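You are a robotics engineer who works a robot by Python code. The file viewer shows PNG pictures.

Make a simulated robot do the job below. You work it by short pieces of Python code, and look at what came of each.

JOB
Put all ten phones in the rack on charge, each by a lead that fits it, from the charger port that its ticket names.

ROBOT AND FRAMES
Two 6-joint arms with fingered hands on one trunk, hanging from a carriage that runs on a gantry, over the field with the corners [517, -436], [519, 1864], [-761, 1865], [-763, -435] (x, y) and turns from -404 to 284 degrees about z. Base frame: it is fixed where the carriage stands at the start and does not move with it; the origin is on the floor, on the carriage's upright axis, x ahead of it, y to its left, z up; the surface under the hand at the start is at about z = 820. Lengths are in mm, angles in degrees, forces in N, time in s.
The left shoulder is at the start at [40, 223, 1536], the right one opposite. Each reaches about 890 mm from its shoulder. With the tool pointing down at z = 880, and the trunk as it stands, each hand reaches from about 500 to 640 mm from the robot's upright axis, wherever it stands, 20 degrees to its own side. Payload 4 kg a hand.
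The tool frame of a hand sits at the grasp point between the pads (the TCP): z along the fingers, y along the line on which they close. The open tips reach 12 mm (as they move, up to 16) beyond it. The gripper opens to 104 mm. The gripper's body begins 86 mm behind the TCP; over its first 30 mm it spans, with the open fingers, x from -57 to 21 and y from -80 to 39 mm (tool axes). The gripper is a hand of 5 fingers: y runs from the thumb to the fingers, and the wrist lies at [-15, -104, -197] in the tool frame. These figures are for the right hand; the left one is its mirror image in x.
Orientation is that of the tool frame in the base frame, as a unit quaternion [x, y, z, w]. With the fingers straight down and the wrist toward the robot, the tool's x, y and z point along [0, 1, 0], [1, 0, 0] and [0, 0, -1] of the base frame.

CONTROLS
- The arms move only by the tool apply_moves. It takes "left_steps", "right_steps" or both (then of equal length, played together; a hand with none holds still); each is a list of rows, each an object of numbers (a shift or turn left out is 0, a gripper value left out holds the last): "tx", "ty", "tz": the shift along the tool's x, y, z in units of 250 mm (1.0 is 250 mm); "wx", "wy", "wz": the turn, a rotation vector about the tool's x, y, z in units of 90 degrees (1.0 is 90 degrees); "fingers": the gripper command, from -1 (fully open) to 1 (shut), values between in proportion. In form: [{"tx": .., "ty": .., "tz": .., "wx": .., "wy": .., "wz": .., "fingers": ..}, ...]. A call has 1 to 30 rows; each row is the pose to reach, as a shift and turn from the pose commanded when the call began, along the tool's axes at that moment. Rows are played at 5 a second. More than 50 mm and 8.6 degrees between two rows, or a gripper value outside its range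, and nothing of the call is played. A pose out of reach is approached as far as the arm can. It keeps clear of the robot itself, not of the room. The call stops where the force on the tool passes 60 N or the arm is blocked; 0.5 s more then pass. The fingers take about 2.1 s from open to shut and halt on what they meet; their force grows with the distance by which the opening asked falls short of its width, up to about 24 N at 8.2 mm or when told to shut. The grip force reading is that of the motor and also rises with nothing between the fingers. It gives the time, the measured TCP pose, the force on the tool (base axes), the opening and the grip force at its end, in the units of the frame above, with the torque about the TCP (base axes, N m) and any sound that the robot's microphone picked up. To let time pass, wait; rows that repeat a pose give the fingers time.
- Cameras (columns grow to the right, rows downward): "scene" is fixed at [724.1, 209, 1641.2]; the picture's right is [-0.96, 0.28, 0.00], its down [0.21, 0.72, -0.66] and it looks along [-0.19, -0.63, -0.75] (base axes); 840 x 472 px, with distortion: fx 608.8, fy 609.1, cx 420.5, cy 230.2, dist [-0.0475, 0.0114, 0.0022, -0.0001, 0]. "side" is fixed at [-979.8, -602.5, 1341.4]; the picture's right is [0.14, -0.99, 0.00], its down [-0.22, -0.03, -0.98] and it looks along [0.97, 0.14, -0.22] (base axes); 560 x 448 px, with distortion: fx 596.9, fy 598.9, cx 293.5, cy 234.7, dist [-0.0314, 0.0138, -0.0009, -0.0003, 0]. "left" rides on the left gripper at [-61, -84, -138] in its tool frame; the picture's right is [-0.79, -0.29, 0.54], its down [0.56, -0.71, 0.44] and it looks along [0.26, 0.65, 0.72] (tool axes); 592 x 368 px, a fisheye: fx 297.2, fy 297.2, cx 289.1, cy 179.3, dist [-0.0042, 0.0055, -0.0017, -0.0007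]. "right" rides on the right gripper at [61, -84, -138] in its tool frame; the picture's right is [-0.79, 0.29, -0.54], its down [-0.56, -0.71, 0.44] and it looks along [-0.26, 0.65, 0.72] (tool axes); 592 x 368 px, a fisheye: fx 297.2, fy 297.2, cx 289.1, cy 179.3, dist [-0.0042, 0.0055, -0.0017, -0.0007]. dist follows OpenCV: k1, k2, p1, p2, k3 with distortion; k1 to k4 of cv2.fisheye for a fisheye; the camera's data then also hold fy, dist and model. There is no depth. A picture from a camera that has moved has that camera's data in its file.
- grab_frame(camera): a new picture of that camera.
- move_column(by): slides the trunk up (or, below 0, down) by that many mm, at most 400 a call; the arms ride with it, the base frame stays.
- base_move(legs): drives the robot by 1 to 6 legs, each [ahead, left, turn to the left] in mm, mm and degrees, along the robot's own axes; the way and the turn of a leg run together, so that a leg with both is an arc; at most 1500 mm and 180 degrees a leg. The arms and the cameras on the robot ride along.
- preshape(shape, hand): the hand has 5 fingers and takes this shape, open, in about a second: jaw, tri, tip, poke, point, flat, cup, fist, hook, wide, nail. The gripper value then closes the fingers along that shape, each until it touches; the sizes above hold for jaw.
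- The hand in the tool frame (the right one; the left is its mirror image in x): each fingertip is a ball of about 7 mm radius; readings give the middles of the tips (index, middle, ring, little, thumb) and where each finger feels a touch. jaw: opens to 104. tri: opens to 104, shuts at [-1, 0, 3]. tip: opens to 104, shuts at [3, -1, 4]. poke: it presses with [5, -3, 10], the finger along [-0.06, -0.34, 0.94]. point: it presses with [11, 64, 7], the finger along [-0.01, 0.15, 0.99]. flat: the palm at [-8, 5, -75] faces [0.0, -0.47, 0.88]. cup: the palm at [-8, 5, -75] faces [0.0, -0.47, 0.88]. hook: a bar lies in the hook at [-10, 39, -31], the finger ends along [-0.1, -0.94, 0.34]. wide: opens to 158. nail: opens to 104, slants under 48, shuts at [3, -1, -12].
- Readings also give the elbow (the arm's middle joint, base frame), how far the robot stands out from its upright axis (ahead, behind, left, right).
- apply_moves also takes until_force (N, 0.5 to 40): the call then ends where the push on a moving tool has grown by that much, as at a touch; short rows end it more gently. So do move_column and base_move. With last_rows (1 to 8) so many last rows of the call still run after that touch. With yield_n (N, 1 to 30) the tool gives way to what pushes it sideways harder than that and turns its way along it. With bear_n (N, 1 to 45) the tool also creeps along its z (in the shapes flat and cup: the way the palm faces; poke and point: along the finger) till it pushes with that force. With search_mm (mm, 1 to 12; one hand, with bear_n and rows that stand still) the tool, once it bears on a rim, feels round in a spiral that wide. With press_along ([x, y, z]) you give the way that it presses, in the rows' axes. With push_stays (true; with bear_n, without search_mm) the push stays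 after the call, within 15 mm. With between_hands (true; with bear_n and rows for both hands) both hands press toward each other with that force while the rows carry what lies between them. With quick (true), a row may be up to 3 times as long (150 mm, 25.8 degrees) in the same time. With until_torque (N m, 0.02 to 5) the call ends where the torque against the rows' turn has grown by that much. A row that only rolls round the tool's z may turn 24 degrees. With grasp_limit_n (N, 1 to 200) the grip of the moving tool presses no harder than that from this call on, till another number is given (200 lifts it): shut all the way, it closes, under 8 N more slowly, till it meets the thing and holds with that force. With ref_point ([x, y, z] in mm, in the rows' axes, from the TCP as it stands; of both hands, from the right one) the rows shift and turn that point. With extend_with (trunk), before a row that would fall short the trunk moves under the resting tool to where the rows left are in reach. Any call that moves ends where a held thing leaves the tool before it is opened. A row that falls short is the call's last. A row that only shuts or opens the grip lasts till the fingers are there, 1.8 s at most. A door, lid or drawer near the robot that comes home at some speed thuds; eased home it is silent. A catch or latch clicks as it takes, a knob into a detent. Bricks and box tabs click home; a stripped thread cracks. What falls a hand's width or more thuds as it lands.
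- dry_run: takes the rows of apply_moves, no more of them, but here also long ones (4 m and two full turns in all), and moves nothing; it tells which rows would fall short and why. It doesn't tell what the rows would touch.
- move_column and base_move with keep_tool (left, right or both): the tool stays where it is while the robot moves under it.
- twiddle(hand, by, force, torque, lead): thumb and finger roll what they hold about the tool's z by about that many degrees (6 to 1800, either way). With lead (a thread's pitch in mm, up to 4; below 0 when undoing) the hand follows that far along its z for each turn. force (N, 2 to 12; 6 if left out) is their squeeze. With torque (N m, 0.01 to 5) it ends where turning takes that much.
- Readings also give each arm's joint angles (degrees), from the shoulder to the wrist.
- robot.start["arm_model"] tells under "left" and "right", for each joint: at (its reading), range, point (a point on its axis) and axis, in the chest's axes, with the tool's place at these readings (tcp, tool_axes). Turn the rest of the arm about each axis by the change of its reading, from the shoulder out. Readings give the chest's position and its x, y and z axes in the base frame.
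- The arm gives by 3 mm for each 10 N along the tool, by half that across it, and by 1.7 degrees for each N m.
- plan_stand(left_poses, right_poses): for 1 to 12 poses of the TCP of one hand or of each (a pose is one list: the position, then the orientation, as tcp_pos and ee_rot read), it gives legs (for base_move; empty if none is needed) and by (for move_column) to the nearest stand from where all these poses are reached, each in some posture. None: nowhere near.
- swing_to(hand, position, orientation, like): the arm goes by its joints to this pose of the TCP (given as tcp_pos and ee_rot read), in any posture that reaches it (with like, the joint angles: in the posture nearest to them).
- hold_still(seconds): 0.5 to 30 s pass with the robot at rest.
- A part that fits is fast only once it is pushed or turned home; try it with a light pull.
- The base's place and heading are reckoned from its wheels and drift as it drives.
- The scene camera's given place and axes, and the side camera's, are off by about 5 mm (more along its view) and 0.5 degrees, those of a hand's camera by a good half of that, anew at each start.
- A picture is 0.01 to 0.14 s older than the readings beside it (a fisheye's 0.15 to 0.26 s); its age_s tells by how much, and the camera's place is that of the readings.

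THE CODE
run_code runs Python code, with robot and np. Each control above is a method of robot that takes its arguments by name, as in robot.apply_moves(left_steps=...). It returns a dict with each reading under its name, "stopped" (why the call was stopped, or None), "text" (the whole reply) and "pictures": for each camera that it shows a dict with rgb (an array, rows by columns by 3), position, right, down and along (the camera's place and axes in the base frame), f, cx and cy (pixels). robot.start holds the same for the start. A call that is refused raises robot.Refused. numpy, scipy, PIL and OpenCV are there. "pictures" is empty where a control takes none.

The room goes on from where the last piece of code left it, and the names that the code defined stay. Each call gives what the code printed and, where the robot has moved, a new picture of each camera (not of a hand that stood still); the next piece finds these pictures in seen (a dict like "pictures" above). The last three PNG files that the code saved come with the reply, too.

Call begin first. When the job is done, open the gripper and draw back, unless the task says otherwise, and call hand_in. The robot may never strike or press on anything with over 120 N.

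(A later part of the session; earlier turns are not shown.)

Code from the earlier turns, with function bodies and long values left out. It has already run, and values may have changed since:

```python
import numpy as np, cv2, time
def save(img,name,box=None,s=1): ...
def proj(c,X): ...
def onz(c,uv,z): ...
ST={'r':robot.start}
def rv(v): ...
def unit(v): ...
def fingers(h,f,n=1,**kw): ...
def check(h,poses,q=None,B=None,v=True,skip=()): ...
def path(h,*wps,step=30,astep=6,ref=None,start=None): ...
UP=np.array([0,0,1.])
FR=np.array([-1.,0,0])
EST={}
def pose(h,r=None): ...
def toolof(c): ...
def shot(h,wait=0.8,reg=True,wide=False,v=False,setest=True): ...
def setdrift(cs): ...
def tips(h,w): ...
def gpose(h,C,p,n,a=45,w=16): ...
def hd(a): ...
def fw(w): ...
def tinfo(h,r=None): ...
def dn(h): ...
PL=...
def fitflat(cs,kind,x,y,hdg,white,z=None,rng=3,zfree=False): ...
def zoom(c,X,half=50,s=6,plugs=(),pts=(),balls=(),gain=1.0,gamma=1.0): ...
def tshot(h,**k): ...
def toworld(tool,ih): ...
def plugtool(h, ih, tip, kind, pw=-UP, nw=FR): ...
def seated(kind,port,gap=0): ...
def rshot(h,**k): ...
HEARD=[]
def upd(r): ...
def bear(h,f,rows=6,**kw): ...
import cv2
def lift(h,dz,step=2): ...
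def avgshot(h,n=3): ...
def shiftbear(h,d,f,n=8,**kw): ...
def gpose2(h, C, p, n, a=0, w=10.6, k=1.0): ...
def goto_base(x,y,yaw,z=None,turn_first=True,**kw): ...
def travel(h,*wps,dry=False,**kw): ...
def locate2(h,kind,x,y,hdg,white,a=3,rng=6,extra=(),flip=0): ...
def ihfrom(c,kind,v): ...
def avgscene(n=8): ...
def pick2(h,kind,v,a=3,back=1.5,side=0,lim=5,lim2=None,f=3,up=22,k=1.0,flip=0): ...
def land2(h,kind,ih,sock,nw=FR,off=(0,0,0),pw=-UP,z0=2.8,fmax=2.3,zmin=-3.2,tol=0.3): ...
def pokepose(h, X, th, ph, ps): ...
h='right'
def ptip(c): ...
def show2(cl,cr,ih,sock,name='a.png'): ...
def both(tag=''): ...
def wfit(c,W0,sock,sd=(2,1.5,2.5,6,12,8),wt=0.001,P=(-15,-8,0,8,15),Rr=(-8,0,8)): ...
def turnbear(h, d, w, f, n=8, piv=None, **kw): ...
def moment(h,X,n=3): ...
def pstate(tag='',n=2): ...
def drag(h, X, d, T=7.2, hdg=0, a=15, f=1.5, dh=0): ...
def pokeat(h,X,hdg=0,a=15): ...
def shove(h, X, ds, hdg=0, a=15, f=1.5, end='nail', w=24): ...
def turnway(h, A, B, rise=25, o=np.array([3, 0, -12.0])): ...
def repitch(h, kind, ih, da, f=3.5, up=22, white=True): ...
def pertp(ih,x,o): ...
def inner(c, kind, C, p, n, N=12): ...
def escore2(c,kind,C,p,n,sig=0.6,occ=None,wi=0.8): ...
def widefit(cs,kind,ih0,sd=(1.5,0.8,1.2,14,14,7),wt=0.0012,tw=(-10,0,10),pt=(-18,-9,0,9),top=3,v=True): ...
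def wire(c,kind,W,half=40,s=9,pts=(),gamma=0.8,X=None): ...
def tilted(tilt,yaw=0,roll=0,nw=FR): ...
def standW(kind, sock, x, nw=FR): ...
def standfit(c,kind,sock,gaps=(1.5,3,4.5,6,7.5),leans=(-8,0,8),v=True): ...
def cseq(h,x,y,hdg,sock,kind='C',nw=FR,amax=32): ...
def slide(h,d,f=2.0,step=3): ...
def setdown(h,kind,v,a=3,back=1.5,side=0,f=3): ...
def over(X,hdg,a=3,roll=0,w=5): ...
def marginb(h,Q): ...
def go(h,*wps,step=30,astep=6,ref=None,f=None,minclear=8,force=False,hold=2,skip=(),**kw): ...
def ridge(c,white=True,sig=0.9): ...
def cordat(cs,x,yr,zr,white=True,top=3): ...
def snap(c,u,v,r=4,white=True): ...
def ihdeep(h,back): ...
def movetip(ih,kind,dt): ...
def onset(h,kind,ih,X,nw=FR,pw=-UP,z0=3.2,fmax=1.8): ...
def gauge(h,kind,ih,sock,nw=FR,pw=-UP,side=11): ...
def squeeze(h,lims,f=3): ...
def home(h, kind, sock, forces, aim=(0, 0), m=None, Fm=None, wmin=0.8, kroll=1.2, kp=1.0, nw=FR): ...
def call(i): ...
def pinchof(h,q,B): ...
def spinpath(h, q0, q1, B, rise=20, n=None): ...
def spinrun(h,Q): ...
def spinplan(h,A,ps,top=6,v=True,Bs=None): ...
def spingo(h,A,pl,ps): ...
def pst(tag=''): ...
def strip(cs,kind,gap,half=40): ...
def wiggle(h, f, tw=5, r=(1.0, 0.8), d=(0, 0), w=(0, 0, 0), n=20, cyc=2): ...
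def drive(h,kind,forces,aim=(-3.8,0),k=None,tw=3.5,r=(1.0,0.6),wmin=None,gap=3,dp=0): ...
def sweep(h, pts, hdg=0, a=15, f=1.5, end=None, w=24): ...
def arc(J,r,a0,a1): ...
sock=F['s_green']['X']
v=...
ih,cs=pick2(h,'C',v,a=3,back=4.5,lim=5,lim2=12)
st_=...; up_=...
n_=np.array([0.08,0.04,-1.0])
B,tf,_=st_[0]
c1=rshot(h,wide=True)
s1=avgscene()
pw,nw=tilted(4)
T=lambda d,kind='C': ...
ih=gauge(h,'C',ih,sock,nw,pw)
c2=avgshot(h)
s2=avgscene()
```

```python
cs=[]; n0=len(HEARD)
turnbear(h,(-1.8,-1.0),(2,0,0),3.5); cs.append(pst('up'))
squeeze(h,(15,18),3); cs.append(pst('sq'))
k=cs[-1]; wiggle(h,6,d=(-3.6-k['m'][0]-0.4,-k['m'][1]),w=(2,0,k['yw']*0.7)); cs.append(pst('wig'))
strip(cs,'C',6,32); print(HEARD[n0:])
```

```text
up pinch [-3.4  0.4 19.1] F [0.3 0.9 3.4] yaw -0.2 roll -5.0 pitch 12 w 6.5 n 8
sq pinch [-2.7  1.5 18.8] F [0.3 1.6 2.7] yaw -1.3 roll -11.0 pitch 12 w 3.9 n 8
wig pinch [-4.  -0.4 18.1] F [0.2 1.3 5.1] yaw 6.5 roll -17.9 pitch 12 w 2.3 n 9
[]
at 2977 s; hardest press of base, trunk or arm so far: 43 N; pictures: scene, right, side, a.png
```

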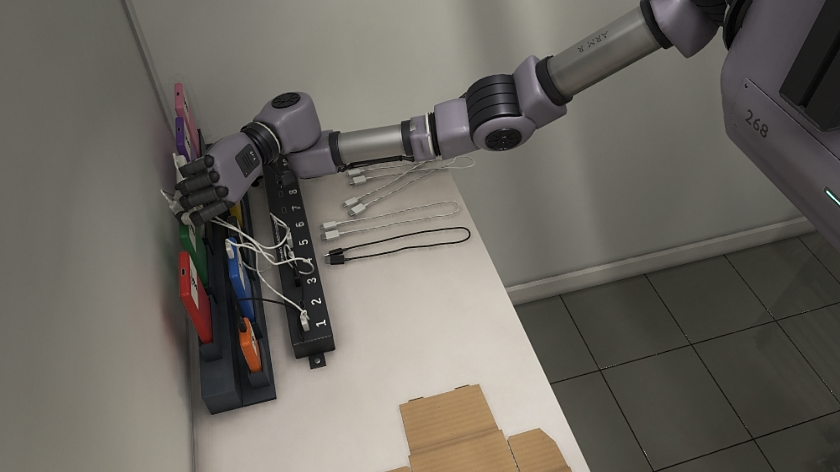

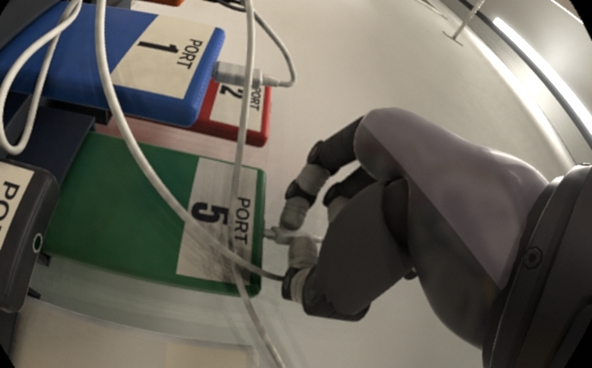

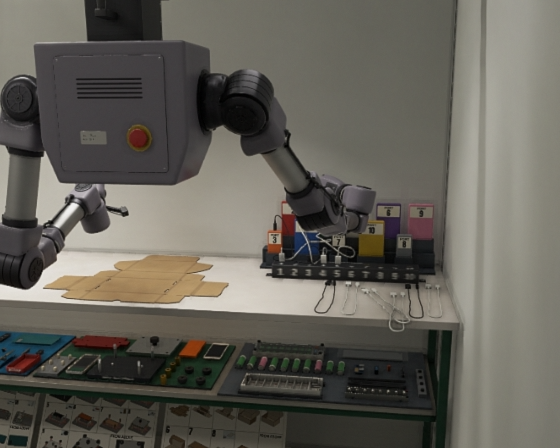

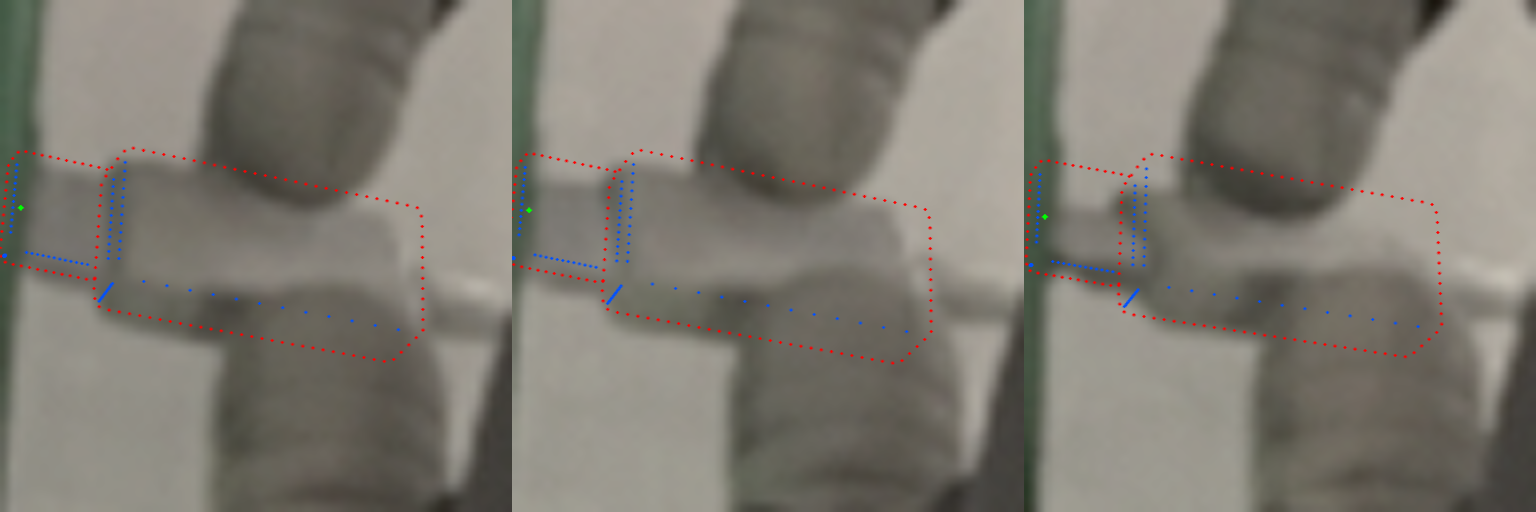

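```python
upd(robot.apply_moves(right_steps=[{'fingers':1.0}]*5,grasp_limit_n=9,bear_n=3,press_along=dn(h))); EST[h]=None
k=pst('eased'); tinfo(h); c2=avgshot(h); s2=avgscene()
save(np.hstack([wire(c2,'C',seated('C',sock,6)[1:],32,10,[sock],0.7),zoom(s2,sock+[0,0,10],32,10,pts=[sock],gamma=0.7)]),'a.png')
```

```text
eased pinch [-3.8 -0.1 18.6] F [0.  0.3 3.7] yaw 4.5 roll -17.8 pitch 12 w 0.6 n 10
r w 0.6 g 8.9 F [0.05, 0.28, 3.7] I [6.9, 7.6, -10.3] T [-3.4, -7.7, -14.2] touch [[2.7, 5.3, -4.7], None, None, None, [-2.1, -4.0, -9.0]] []
at 2980 s; hardest press of base, trunk or arm so far: 43 N; pictures: scene, side, a.png
```

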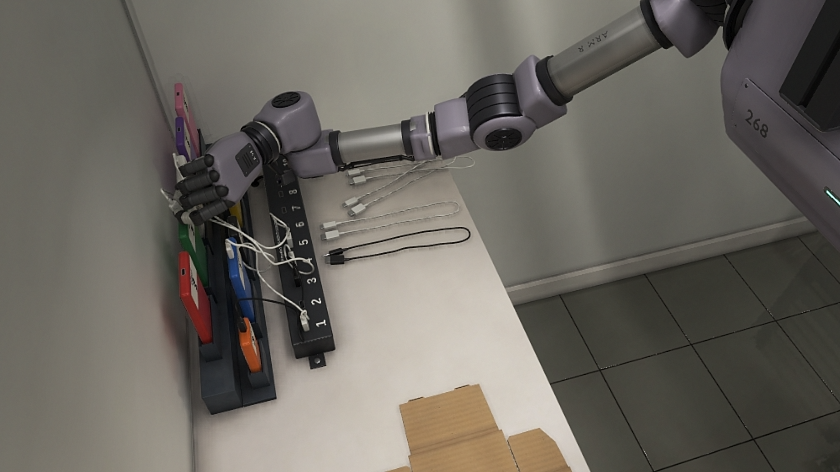

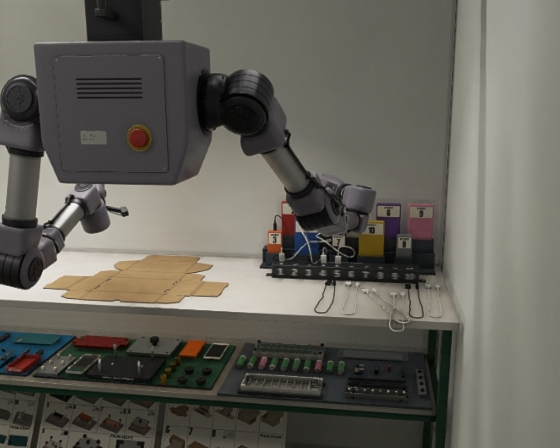

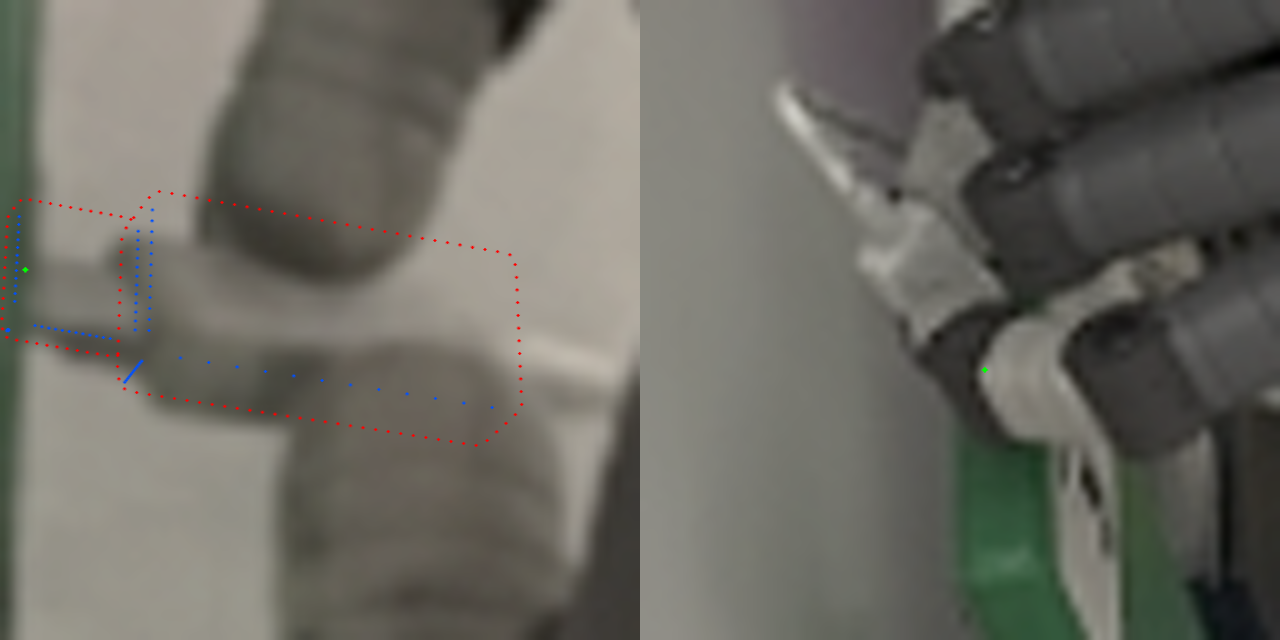

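```python
p_,R_=pose(h); ws=[(p_+[-3,0,14],R_),(p_+[-150,20,40],R_),over((640,-350,930),160),over((600,-335,850),160),over((598,-335,834),160)]
o=check(h,path(h,*ws,step=20,astep=5))
if o['bad'] is None and o['margin']>3:
    go(h,*ws[:2],step=20,astep=5,minclear=-14,hold=0,grasp_limit_n=5); tinfo(h)
    go(h,*ws[2:],step=20,astep=6,minclear=-5); c_=tshot(h); print(np.round(c_['tips'])); s1=avgscene()
    save(np.hstack([zoom(c_,np.mean(c_['tips'],0),50,6,gamma=0.8),cv2.resize(s1['rgb'][140:390,170:420],(600,600),interpolation=cv2.INTER_CUBIC)]),'a.png')
```

```text
{'n': 32, 'bad': None, 'margin': 33, 'jump': 10, 'clear': (14.8, 'table', 10, 31), 'q': array([   4.,   22.,    0.,   85., -127.,   71.,  122.])}
r w 1.2 g 4.8 F [-0.1, -0.1, -0.8] I [6.9, 7.6, -10.3] T [-0.3, -9.7, -13.7] touch [[2.9, 3.7, -3.7], None, None, None, [0.0, -5.3, -8.3]] [] 
r w 1.2 g 4.7 F [-0.16, 0.32, 0.04] I [6.9, 7.6, -10.3] T [0.7, -10.0, -14.4] touch [[3.2, 3.9, -3.7], None, None, None, [0.9, -5.7, -7.7]] [] 
[[ 599. -326.  836.]
 [ 593. -344.  840.]]
at 2988 s; hardest press of base, trunk or arm so far: 43 N; pictures: scene, right, side, a.png
```

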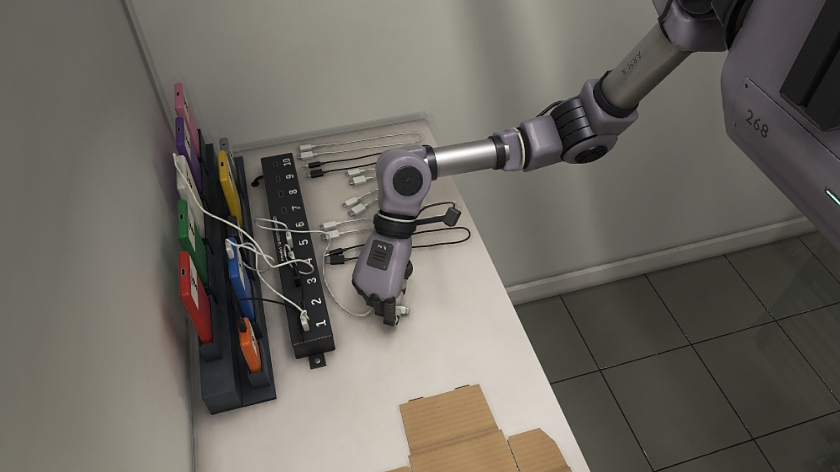

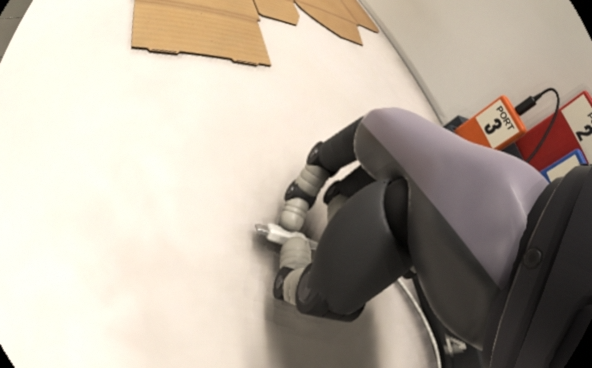

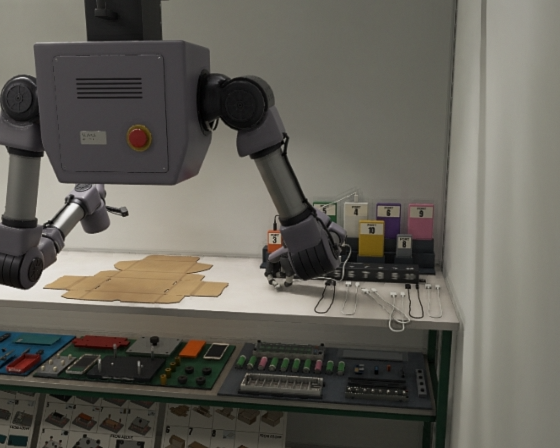

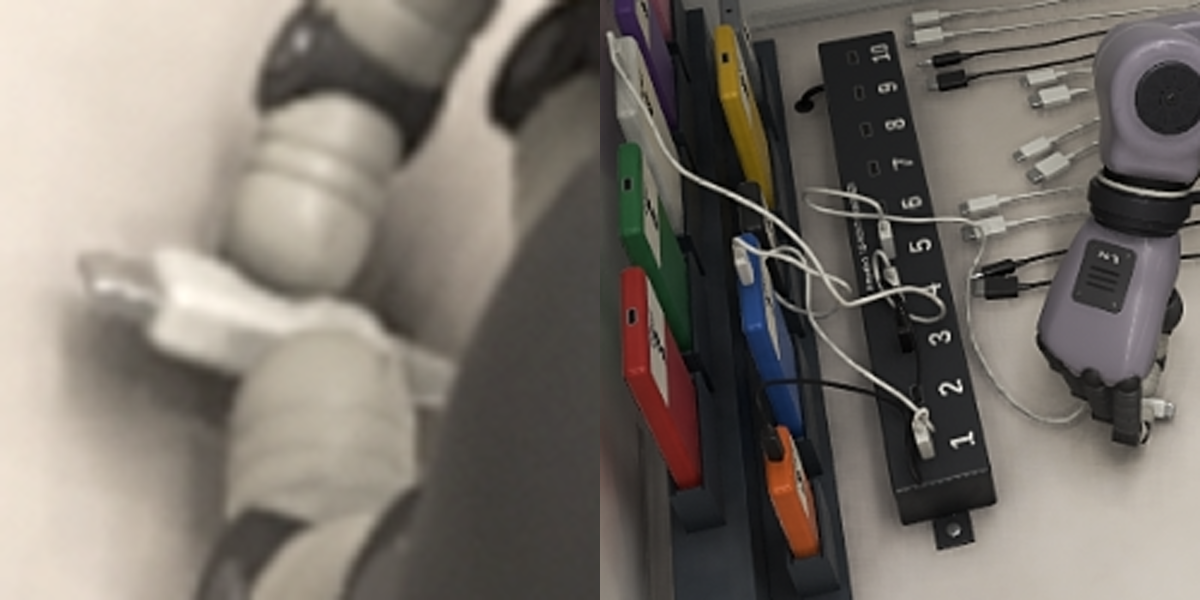

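```python
def touches(n=3):
    T_=[];I_=[];W_=[];P_=[]
    for i in range(n):
        r=upd(robot.hold_still(seconds=0.5)); t=r[h+'_touch']; W_.append(r[h+'_grip_width']); P_.append(r[h+'_fingertips'])
        if t[0] is not None: I_.append(t[0])
        if t[4] is not None: T_.append(t[4])
    P_=np.mean(P_,0); return (np.round(np.mean(I_,0),1) if I_ else None),(np.round(np.mean(T_,0),1) if T_ else None),round(float(np.mean(W_)),1),np.round(P_[[0,4]],1).tolist()
def putdown(w=20,up=20):
    bear(h,2,10); c1=rshot(h)
    if np.mean(c1['tips'],0)[2]>833: bear(h,2,10); c1=rshot(h)
    if np.mean(c1['tips'],0)[2]>833: raise RuntimeError('not down %s'%c1['tips'])
    upd(robot.apply_moves(**{h+'_steps':[{'fingers':fw(w)}]*4})); EST[h]=None; lift(h,up,4); return np.mean(c1['tips'],0)
def pick3(kind,v,a=3,back=4.5,roll=0,f=3,lims=(5,12),side=0,up=12,v_=True):
    p_=hd(v[2]); X=np.array([v[0],v[1],828.0])-back*p_+side*np.cross(UP,p_); g=gpose2(h,X,p_,UP,a,PL[kind]['W']); Q=rv(p_*roll*(1 if h=='right' else -1)); g=(X+Q@(g[0]-X),Q@g[1])
    go(h,(g[0]+[0,0,22],g[1]),minclear=-2); go(h,(g[0]+[0,0,10],g[1]),minclear=-2); c=shot(h)
    go(h,(g[0]+[0,0,5],g[1]),step=3,minclear=-5,until_force=6); bear(h,f,10); c1=rshot(h); t=ST['r'][h+'_touch']
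    if np.mean(c1['tips'],0)[2]>831: print('NOT DOWN',c1['tips'],t); return None,[c1]
    for lim in lims: upd(robot.apply_moves(**{h+'_steps':[{'fingers':1.0}]*6},bear_n=f,press_along=dn(h),grasp_limit_n=lim)); EST[h]=None
    c2=rshot(h)
    if ST['r'][h+'_grip_width']<0.8: print('NOTHING HELD'); return None,[c1,c2]
    vv,s_=fitflat([c2],kind,*v,None,rng=3); ih0=ihfrom(c2,kind,vv)
    lift(h,up,4); c3=rshot(h); print('roll',roll,'f',f,'down',t[0] is not None,t[4] is not None,'|',*touches()); return ih0,[c1,c2,c3]
X=putdown(); v,c_=locate2(h,'C',X[0]-3,X[1]+1,160,True,rng=7); ims=[]
for roll,f_ in ((0,3),(5,3),(0,7),(5,7)):
    ih0,cs=pick3('C',v,roll=roll,f=f_)
    if ih0 is None: break
    ims.append(zoom(cs[2],np.mean(cs[2]['tips'],0)+6*hd(v[2]),35,6,gamma=1.3)); X=putdown(); v,c_=locate2(h,'C',X[0]+4.5*hd(v[2])[0],X[1]+4.5*hd(v[2])[1],v[2],True,rng=5)
save(np.hstack(ims),'a.png')
```

```text
flat [ 600.76 -329.04  170.99] 0.153 n 0
roll 0 f 3 down True True | [  4.    0.3 -12.9] [  2.1  -4.9 -13.8] 3.0 [[6.4, 4.7, -13.0], [0.1, -10.1, -14.1]]
flat [ 598.83 -328.56  186.94] 0.245 n 0
roll 5 f 3 down True False | [ 3.1  1.  -8.8] [ 2.7 -6.3 -9.7] 2.5 [[6.0, 5.7, -12.2], [0.1, -10.8, -13.2]]
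flat [ 601.48 -326.1   195.12] 0.186 n 0
roll 0 f 7 down True True | [  3.7   0.8 -11.8] [  1.9  -5.7 -12.9] 2.4 [[6.0, 5.3, -12.2], [0.2, -10.7, -14.0]]
flat [ 600.25 -327.42  203.82] 0.196 n 0
roll 5 f 7 down True False | [  4.    2.  -11.2] [  1.1  -5.2 -11.9] 2.8 [[6.0, 6.2, -11.8], [0.1, -9.3, -13.4]]
flat [ 599.88 -326.24  200.11] 0.248 n 0
at 3087 s; hardest press of base, trunk or arm so far: 43 N; pictures: scene, right, side, a.png
```

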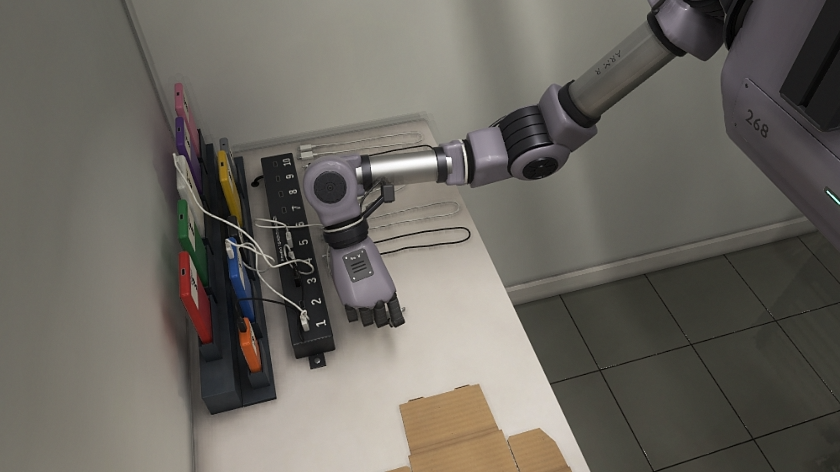

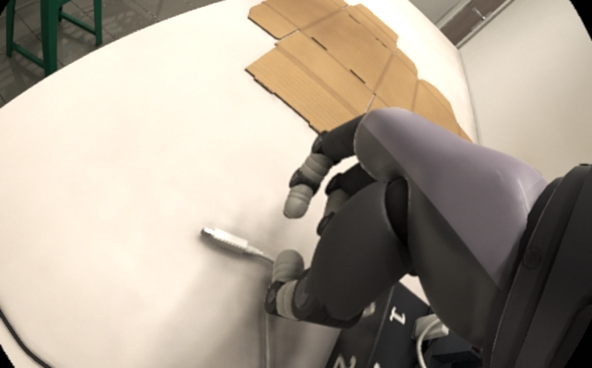

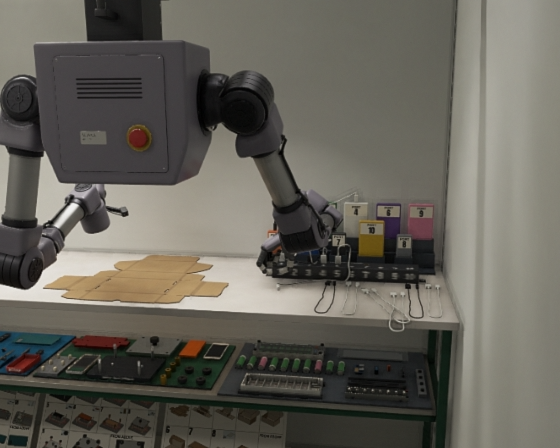

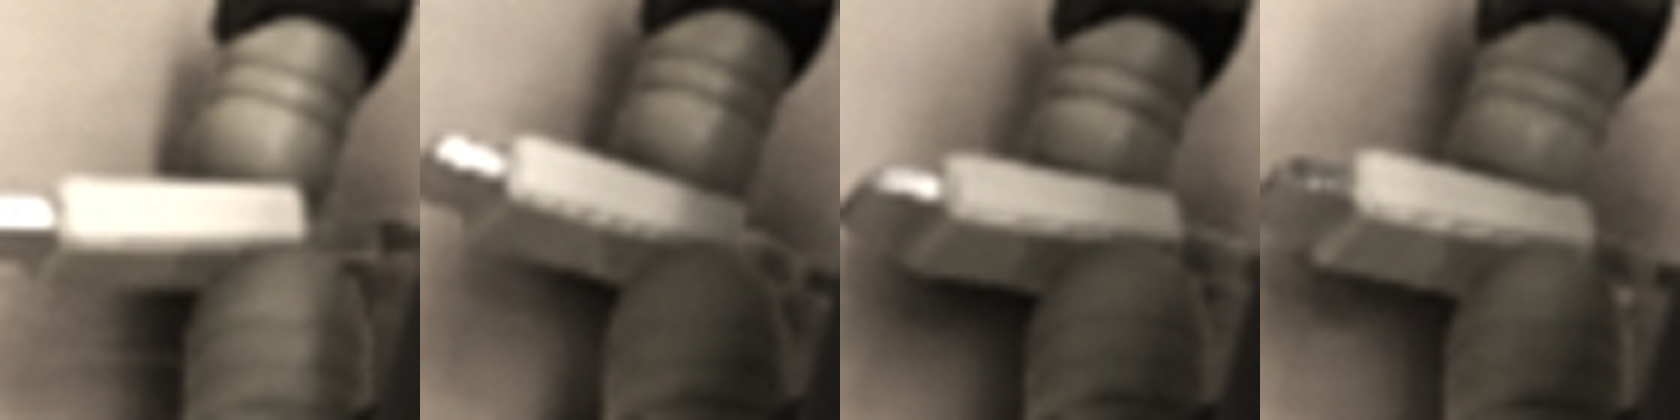

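```python
def tipover(v,w=32,push=9,sgn=1):
    fingers(h,fw(w),3); p_=hd(v[2]); s_=np.cross(UP,p_)*sgn; X=np.array([v[0],v[1],830.0])+s_*(w/2-7); g=gpose2(h,X,p_,UP,3,w)
    go(h,(g[0]+[0,0,22],g[1]),minclear=-2); c=shot(h); go(h,g,step=4,minclear=-6,until_force=2); c=rshot(h); print(np.round(c['tips'],1).tolist())
    go(h,(g[0]-s_*0+s_*0,g[1]),minclear=-6); return g,s_
# thumb side is to the right of the heading; start with the plug near the index tip and push it toward the thumb
fingers(h,fw(32),3); p_=hd(197); s_=np.cross(UP,p_); g0=gpose2(h,(600,-326.5,830.5),p_,UP,3,32); tI,tT=tips(h,32); print(g0[1]@tI+g0[0],g0[1]@tT+g0[0],s_)
side=unit((g0[1]@(tI-tT))*[1,1,0]); g=(g0[0]-side*7,g0[1])
go(h,(g[0]+[0,0,22],g[1]),minclear=-2); c=shot(h); go(h,g,step=4,minclear=-6,until_force=2); c=rshot(h); print(np.round(c['tips'],1).tolist())
go(h,(g[0]-side*15,g[1]),step=2,minclear=-6); c1=rshot(h); lift(h,20,4); fingers(h,fw(20),2)
X=np.array([600,-326.5,0])-side*9; v,c_=locate2(h,'C',X[0],X[1],192,True,rng=6)
save(np.hstack([zoom(c1,np.mean(c1['tips'],0),55,5),wire(c_,'C',c_['W'][1:],55,5),zoom(c_,c_['W'][1],55,5,gamma=1.3)]),'a.png')
```

```text
[ 593.13 -304.11  830.05] [ 606.87 -348.89  830.95] [ 0.29 -0.96  0.  ]
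[[595.5, -309.0, 830.5], [610.8, -352.9, 831.8]]
flat [ 602.89 -328.53  196.93] 0.235 n 2
at 3100 s; hardest press of base, trunk or arm so far: 43 N; pictures: scene, right, side, a.png
```

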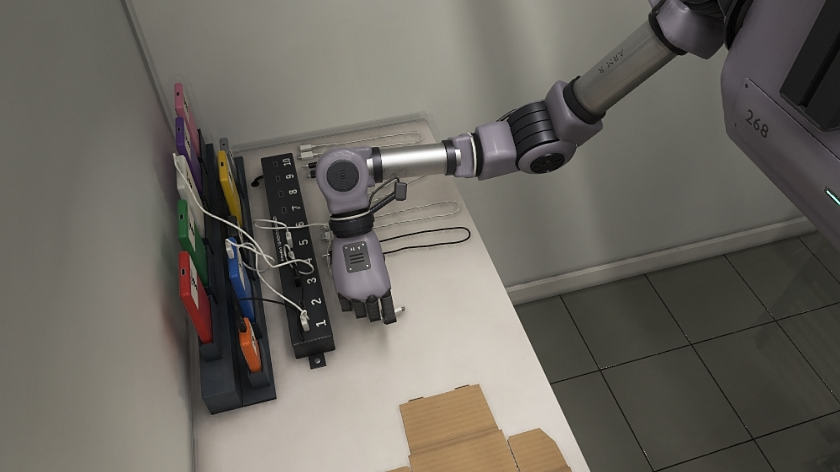

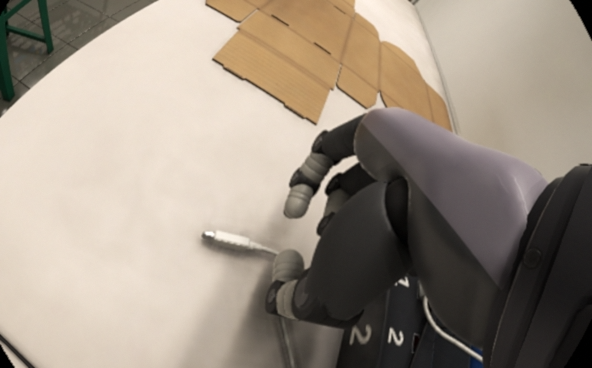

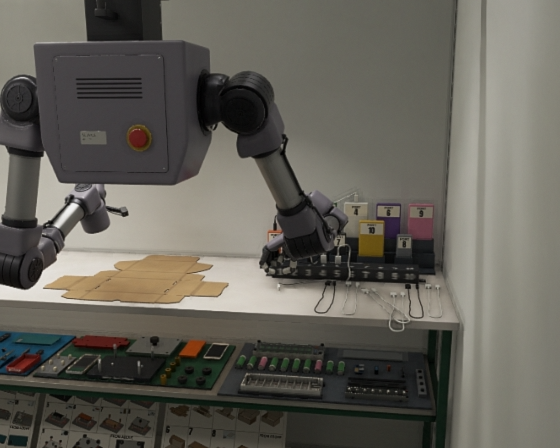

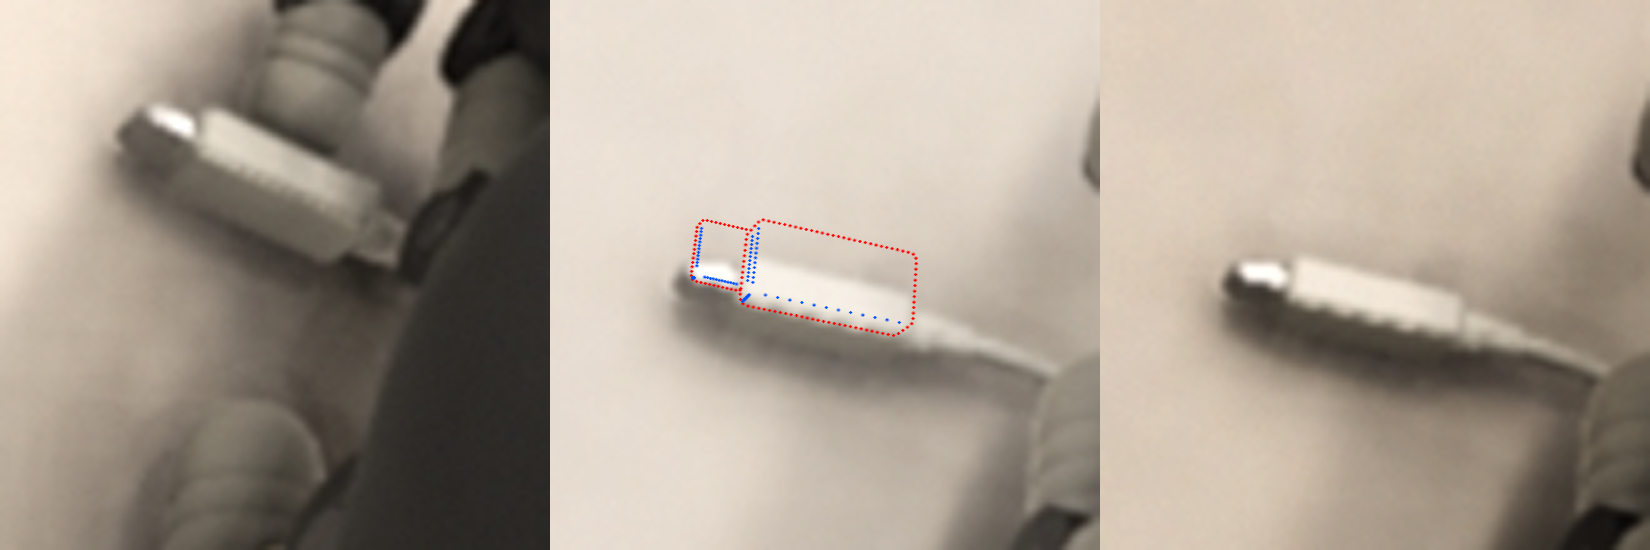

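```python
X=onz(c_,proj(c_,c_['W'][1])+np.array([0,3.5]),825.3) if False else None
PL['Cs']=dict(PL['C']); PL['Cs'].update(W=5.8,T=10.6); print(PL['C'])
for k1,k2 in (('w','t'),):
    if k1 in PL['C'] and k2 in PL['C']: PL['Cs'][k1],PL['Cs'][k2]=PL['C'][k2],PL['C'][k1]
vs,s_=fitflat([c_],'Cs',603,-333,195,True,rng=4); print(vs,s_)
fingers(h,fw(32),3); p_=hd(vs[2]); g0=gpose2(h,(vs[0],vs[1],828.8),p_,UP,3,32); tI,tT=tips(h,32); side=unit((g0[1]@(tI-tT))*[1,1,0]); g=(g0[0]-side*8,g0[1])
go(h,(g[0]+[0,0,22],g[1]),minclear=-2); c=shot(h); go(h,g,step=4,minclear=-6,until_force=2); c=rshot(h); print(np.round(c['tips'],1).tolist())
go(h,(g[0]-side*6,g[1]),(g[0]-side*17+[0,0,7],g[1]),step=1.5,minclear=-6); c1=rshot(h); lift(h,15,4); fingers(h,fw(20),2)
X=np.array([vs[0],vs[1],0])-side*9; v,c_=locate2(h,'C',X[0],X[1],vs[2],True,rng=6)
save(np.hstack([zoom(c1,np.mean(c1['tips'],0),55,5),wire(c_,'C',c_['W'][1:],55,5),zoom(c_,c_['W'][1],55,5,gamma=1.3)]),'a.png')
```

```text
{'L': 22.5, 'W': 10.6, 'T': 5.8, 'l': 7.0, 'w': 8.0, 't': 2.6}
[ 604.47 -333.1   189.17] 0.24468170637165712
[[599.0, -317.5, 829.4], [606.1, -362.6, 830.0]]
flat [ 603.16 -340.33  194.55] 0.259 n 0
at 3114 s; hardest press of base, trunk or arm so far: 43 N; pictures: scene, right, side, a.png
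```

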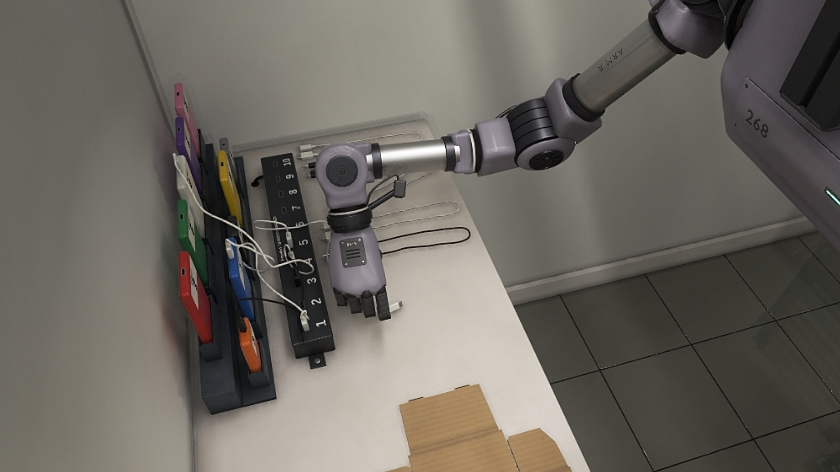

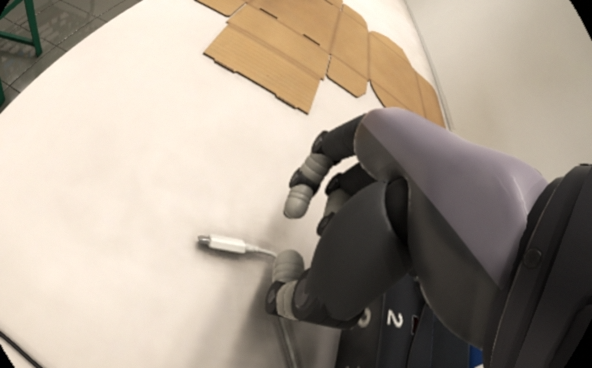

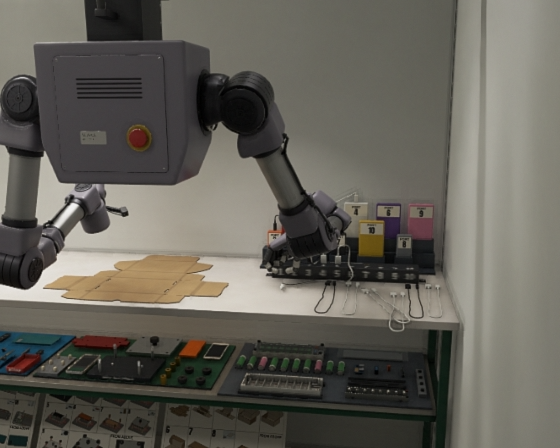

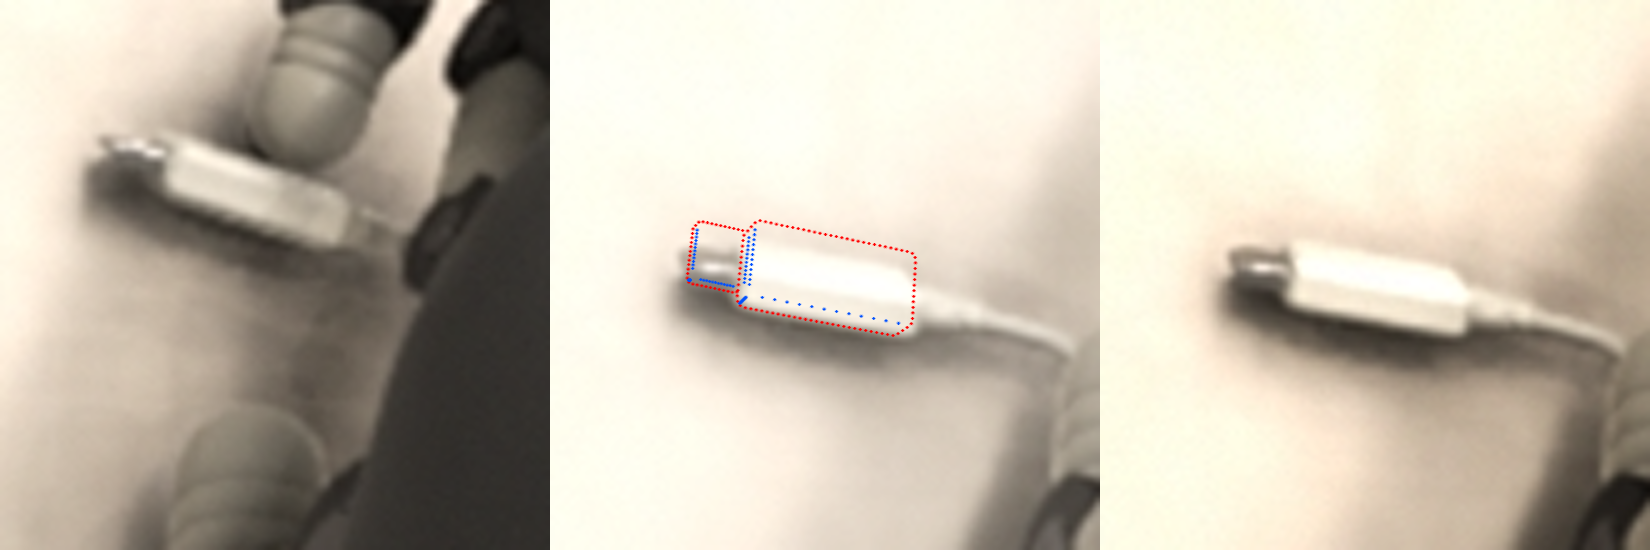

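```python
upd(robot.hold_still(seconds=2)); c0_=rshot(h)
fingers(h,fw(32),3); p_=hd(192); X=np.array([602.5,-343.5,840.0]); g0=gpose2(h,X,p_,UP,3,32); tI,tT=tips(h,32); I_=g0[1]@tI+g0[0]; side=unit((g0[1]@(tI-tT))*[1,1,0]); g=(g0[0]+X-I_+side*1.5,g0[1])
go(h,(g[0]+[0,0,12],g[1]),minclear=-2); c=shot(h); go(h,g,step=3,minclear=-6,until_force=2); bear(h,1.5,12); c1=rshot(h); print(np.round(c1['tips'],1).tolist(),ST['r'][h+'_touch'])
lift(h,20,3); fingers(h,fw(20),2)
v,c_=locate2(h,'C',603,-343,192,True,rng=6)
save(np.hstack([zoom(c0_,X-[0,0,15],50,4,gamma=1.3),zoom(c1,X-[0,0,15],50,4),wire(c_,'C',c_['W'][1:],50,4),zoom(c_,c_['W'][1],50,4,gamma=1.3)]),'a.png')
```

```text
STOPPED stopped in row 6 (right hand): the force on the tool changed by as much as was asked; the commanded pose now lies on the row's line, as far along as the tool got
[[602.9, -341.0, 840.6], [612.4, -388.5, 841.8]] [[2.8, 21.1, -4.7], None, None, None, None]
flat [ 603.7  -339.91  193.58] 0.249 n 0
at 3130 s; hardest press of base, trunk or arm so far: 43 N; pictures: scene, right, side, a.png
```

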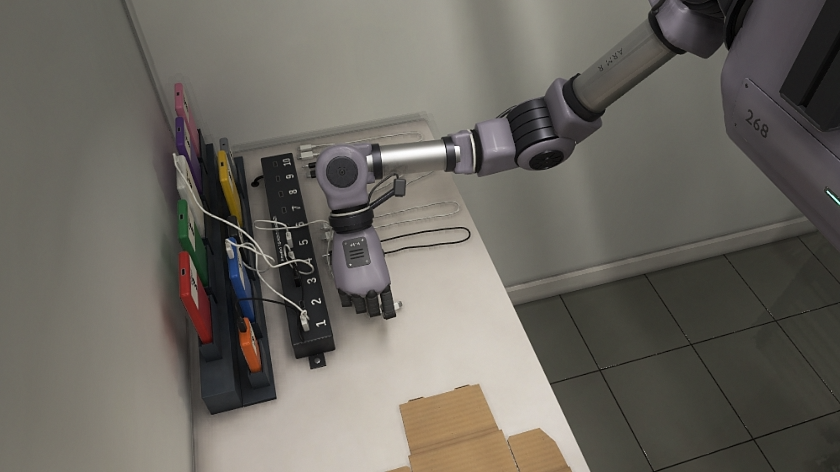

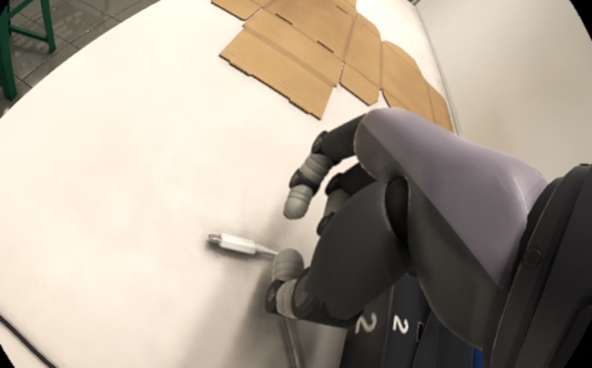

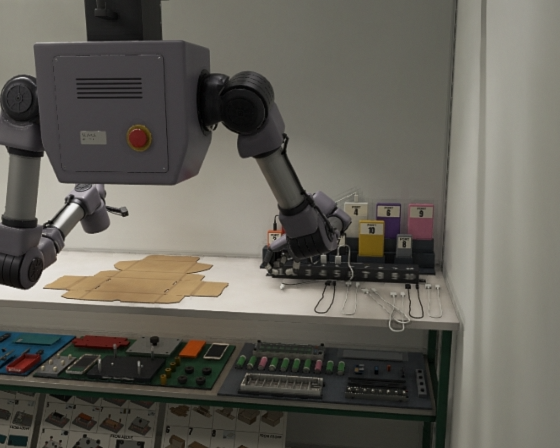

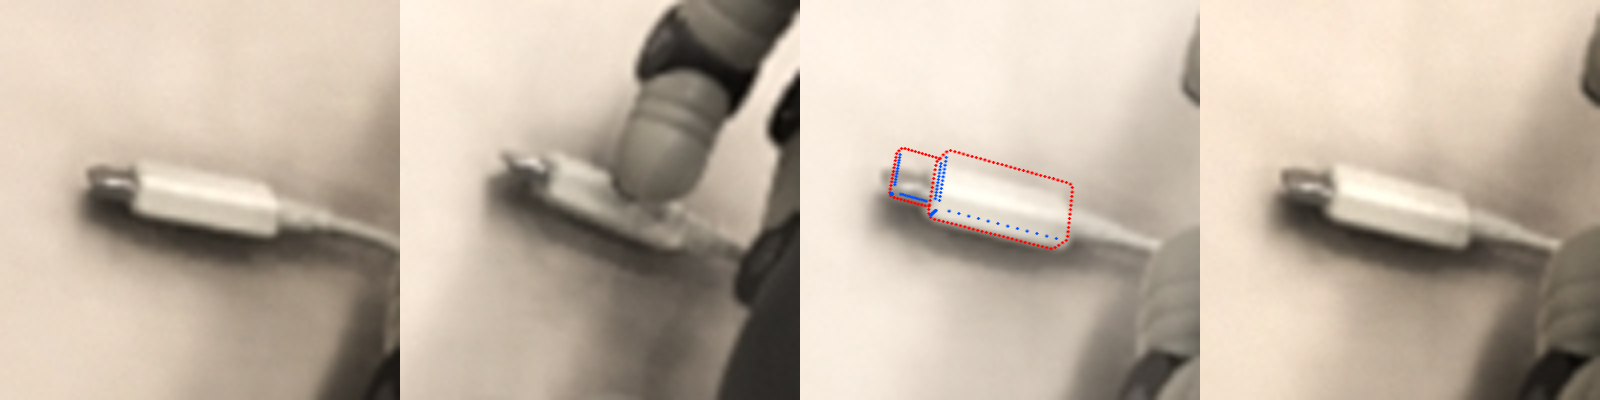

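```python
fingers(h,fw(32),3); X=np.array([603.0,-341.5,843.0]); g0=gpose2(h,X,p_,UP,3,32); I_=g0[1]@tI+g0[0]; g=(g0[0]+X-I_,g0[1])
go(h,(g[0]+[0,0,10],g[1]),minclear=-2); c=shot(h); go(h,g,step=3,minclear=-6); bear(h,1.5,12); c0_=rshot(h); print(np.round(c0_['tips'],1).tolist(),ST['r'][h+'_touch'])
shiftbear(h,-side*11,1.5,n=24); c1=rshot(h); print(np.round(c1['tips'],1).tolist(),ST['r'][h+'_touch'])
lift(h,20,3); fingers(h,fw(20),2)
v,c_=locate2(h,'C',604,-346,192,True,rng=6)
save(np.hstack([zoom(c0_,X-[0,0,15],50,4),zoom(c1,X-[0,0,15],50,4),wire(c_,'C',c_['W'][1:],50,4),zoom(c_,c_['W'][1],50,4,gamma=1.3)]),'a.png')
```

```text
[[604.2, -340.3, 841.9], [613.9, -386.1, 841.4]] [[2.8, 19.0, -5.6], None, None, None, None]
[[606.6, -351.2, 835.1], [616.3, -397.0, 834.6]] [[8.0, 22.8, -4.8], None, None, None, None]
flat [ 604.34 -344.57  199.16] 0.369 n 0
at 3148 s; hardest press of base, trunk or arm so far: 43 N; pictures: scene, right, side, a.png
```

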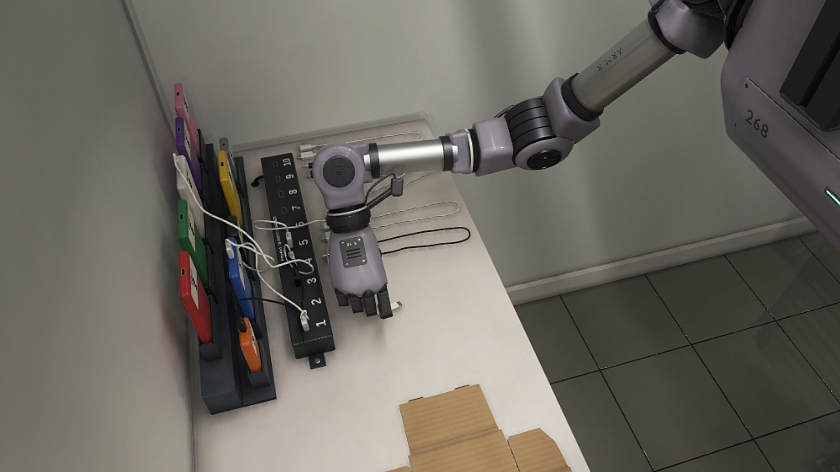

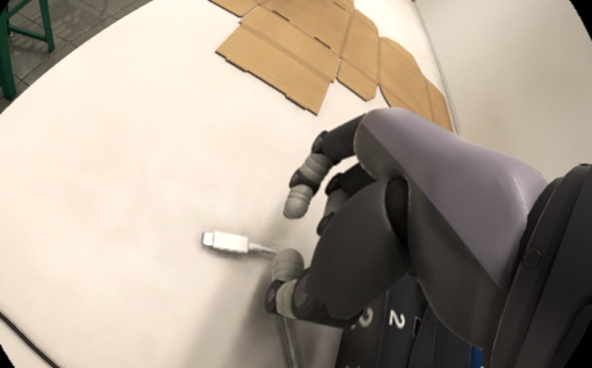

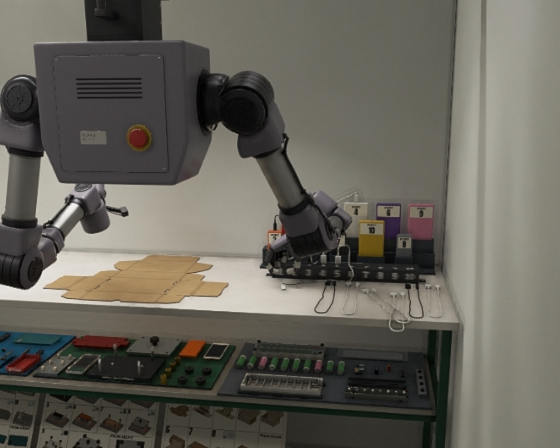

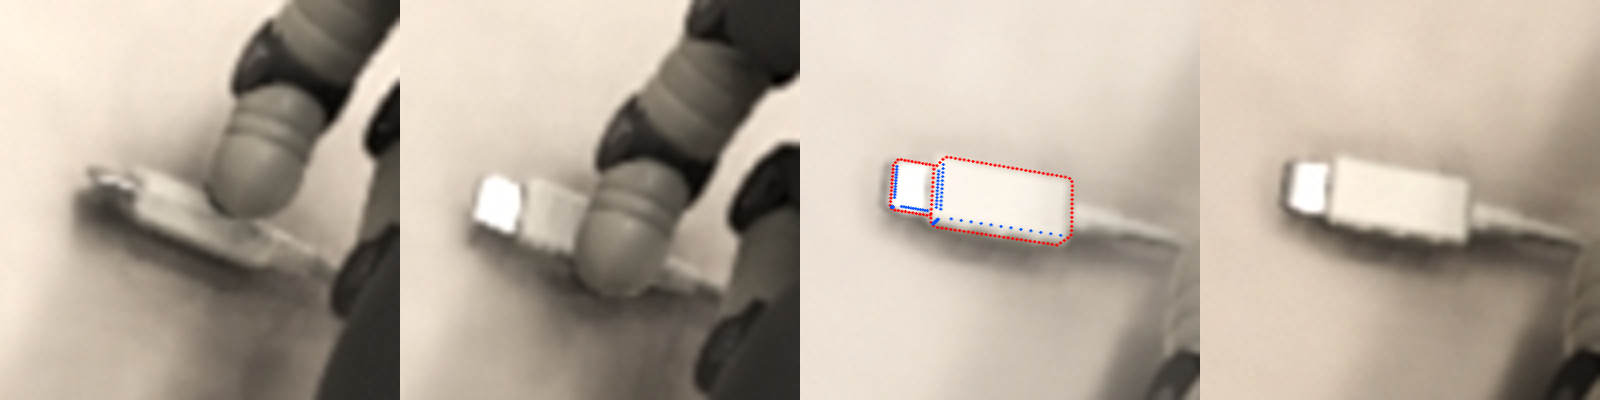

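```python
ims=[]
for roll,f_ in ((0,3),(0,7),(4,3),(-5,3)):
    ih0,cs=pick3('C',v,roll=roll,f=f_)
    if ih0 is None: break
    ims.append(zoom(cs[2],np.mean(cs[2]['tips'],0)+6*hd(v[2]),35,6,gamma=1.3)); w_=ST['r'][h+'_grip_width']; X=putdown(); v,c_=locate2(h,'C',X[0]+4.5*hd(v[2])[0],X[1]+4.5*hd(v[2])[1],v[2],True,rng=5)
    if w_<4.5: break
save(np.hstack(ims),'a.png')
```

```text
roll 0 f 3 down True True | [  5.2   4.2 -11.8] [  2.   -8.2 -12.8] 5.9 [[6.6, 8.6, -11.5], [-0.2, -12.9, -14.3]]
flat [ 606.59 -347.27  202.28] 0.362 n 2
roll 0 f 7 down True True | [  5.4   3.8 -12.7] [  1.4  -7.8 -13.1] 6.6 [[7.4, 7.3, -12.2], [0.0, -12.1, -14.0]]
flat [ 605.53 -348.14  204.52] 0.328 n 0
roll 4 f 3 down True False | [ 2.8  5.  -8.2] [ 1.9 -6.9 -9.9] 6.7 [[7.0, 8.7, -11.4], [-0.2, -11.7, -12.2]]
flat [ 607.44 -344.66  203.1 ] 0.342 n 2
roll -5 f 3 down False True | [  5.    3.7 -12. ] [  1.9  -8.2 -13.4] 6.2 [[7.1, 7.2, -12.2], [0.2, -13.2, -13.1]]
flat [ 608.   -345.75  204.6 ] 0.359 n 2
at 3239 s; hardest press of base, trunk or arm so far: 43 N; pictures: scene, right, side, a.png
```

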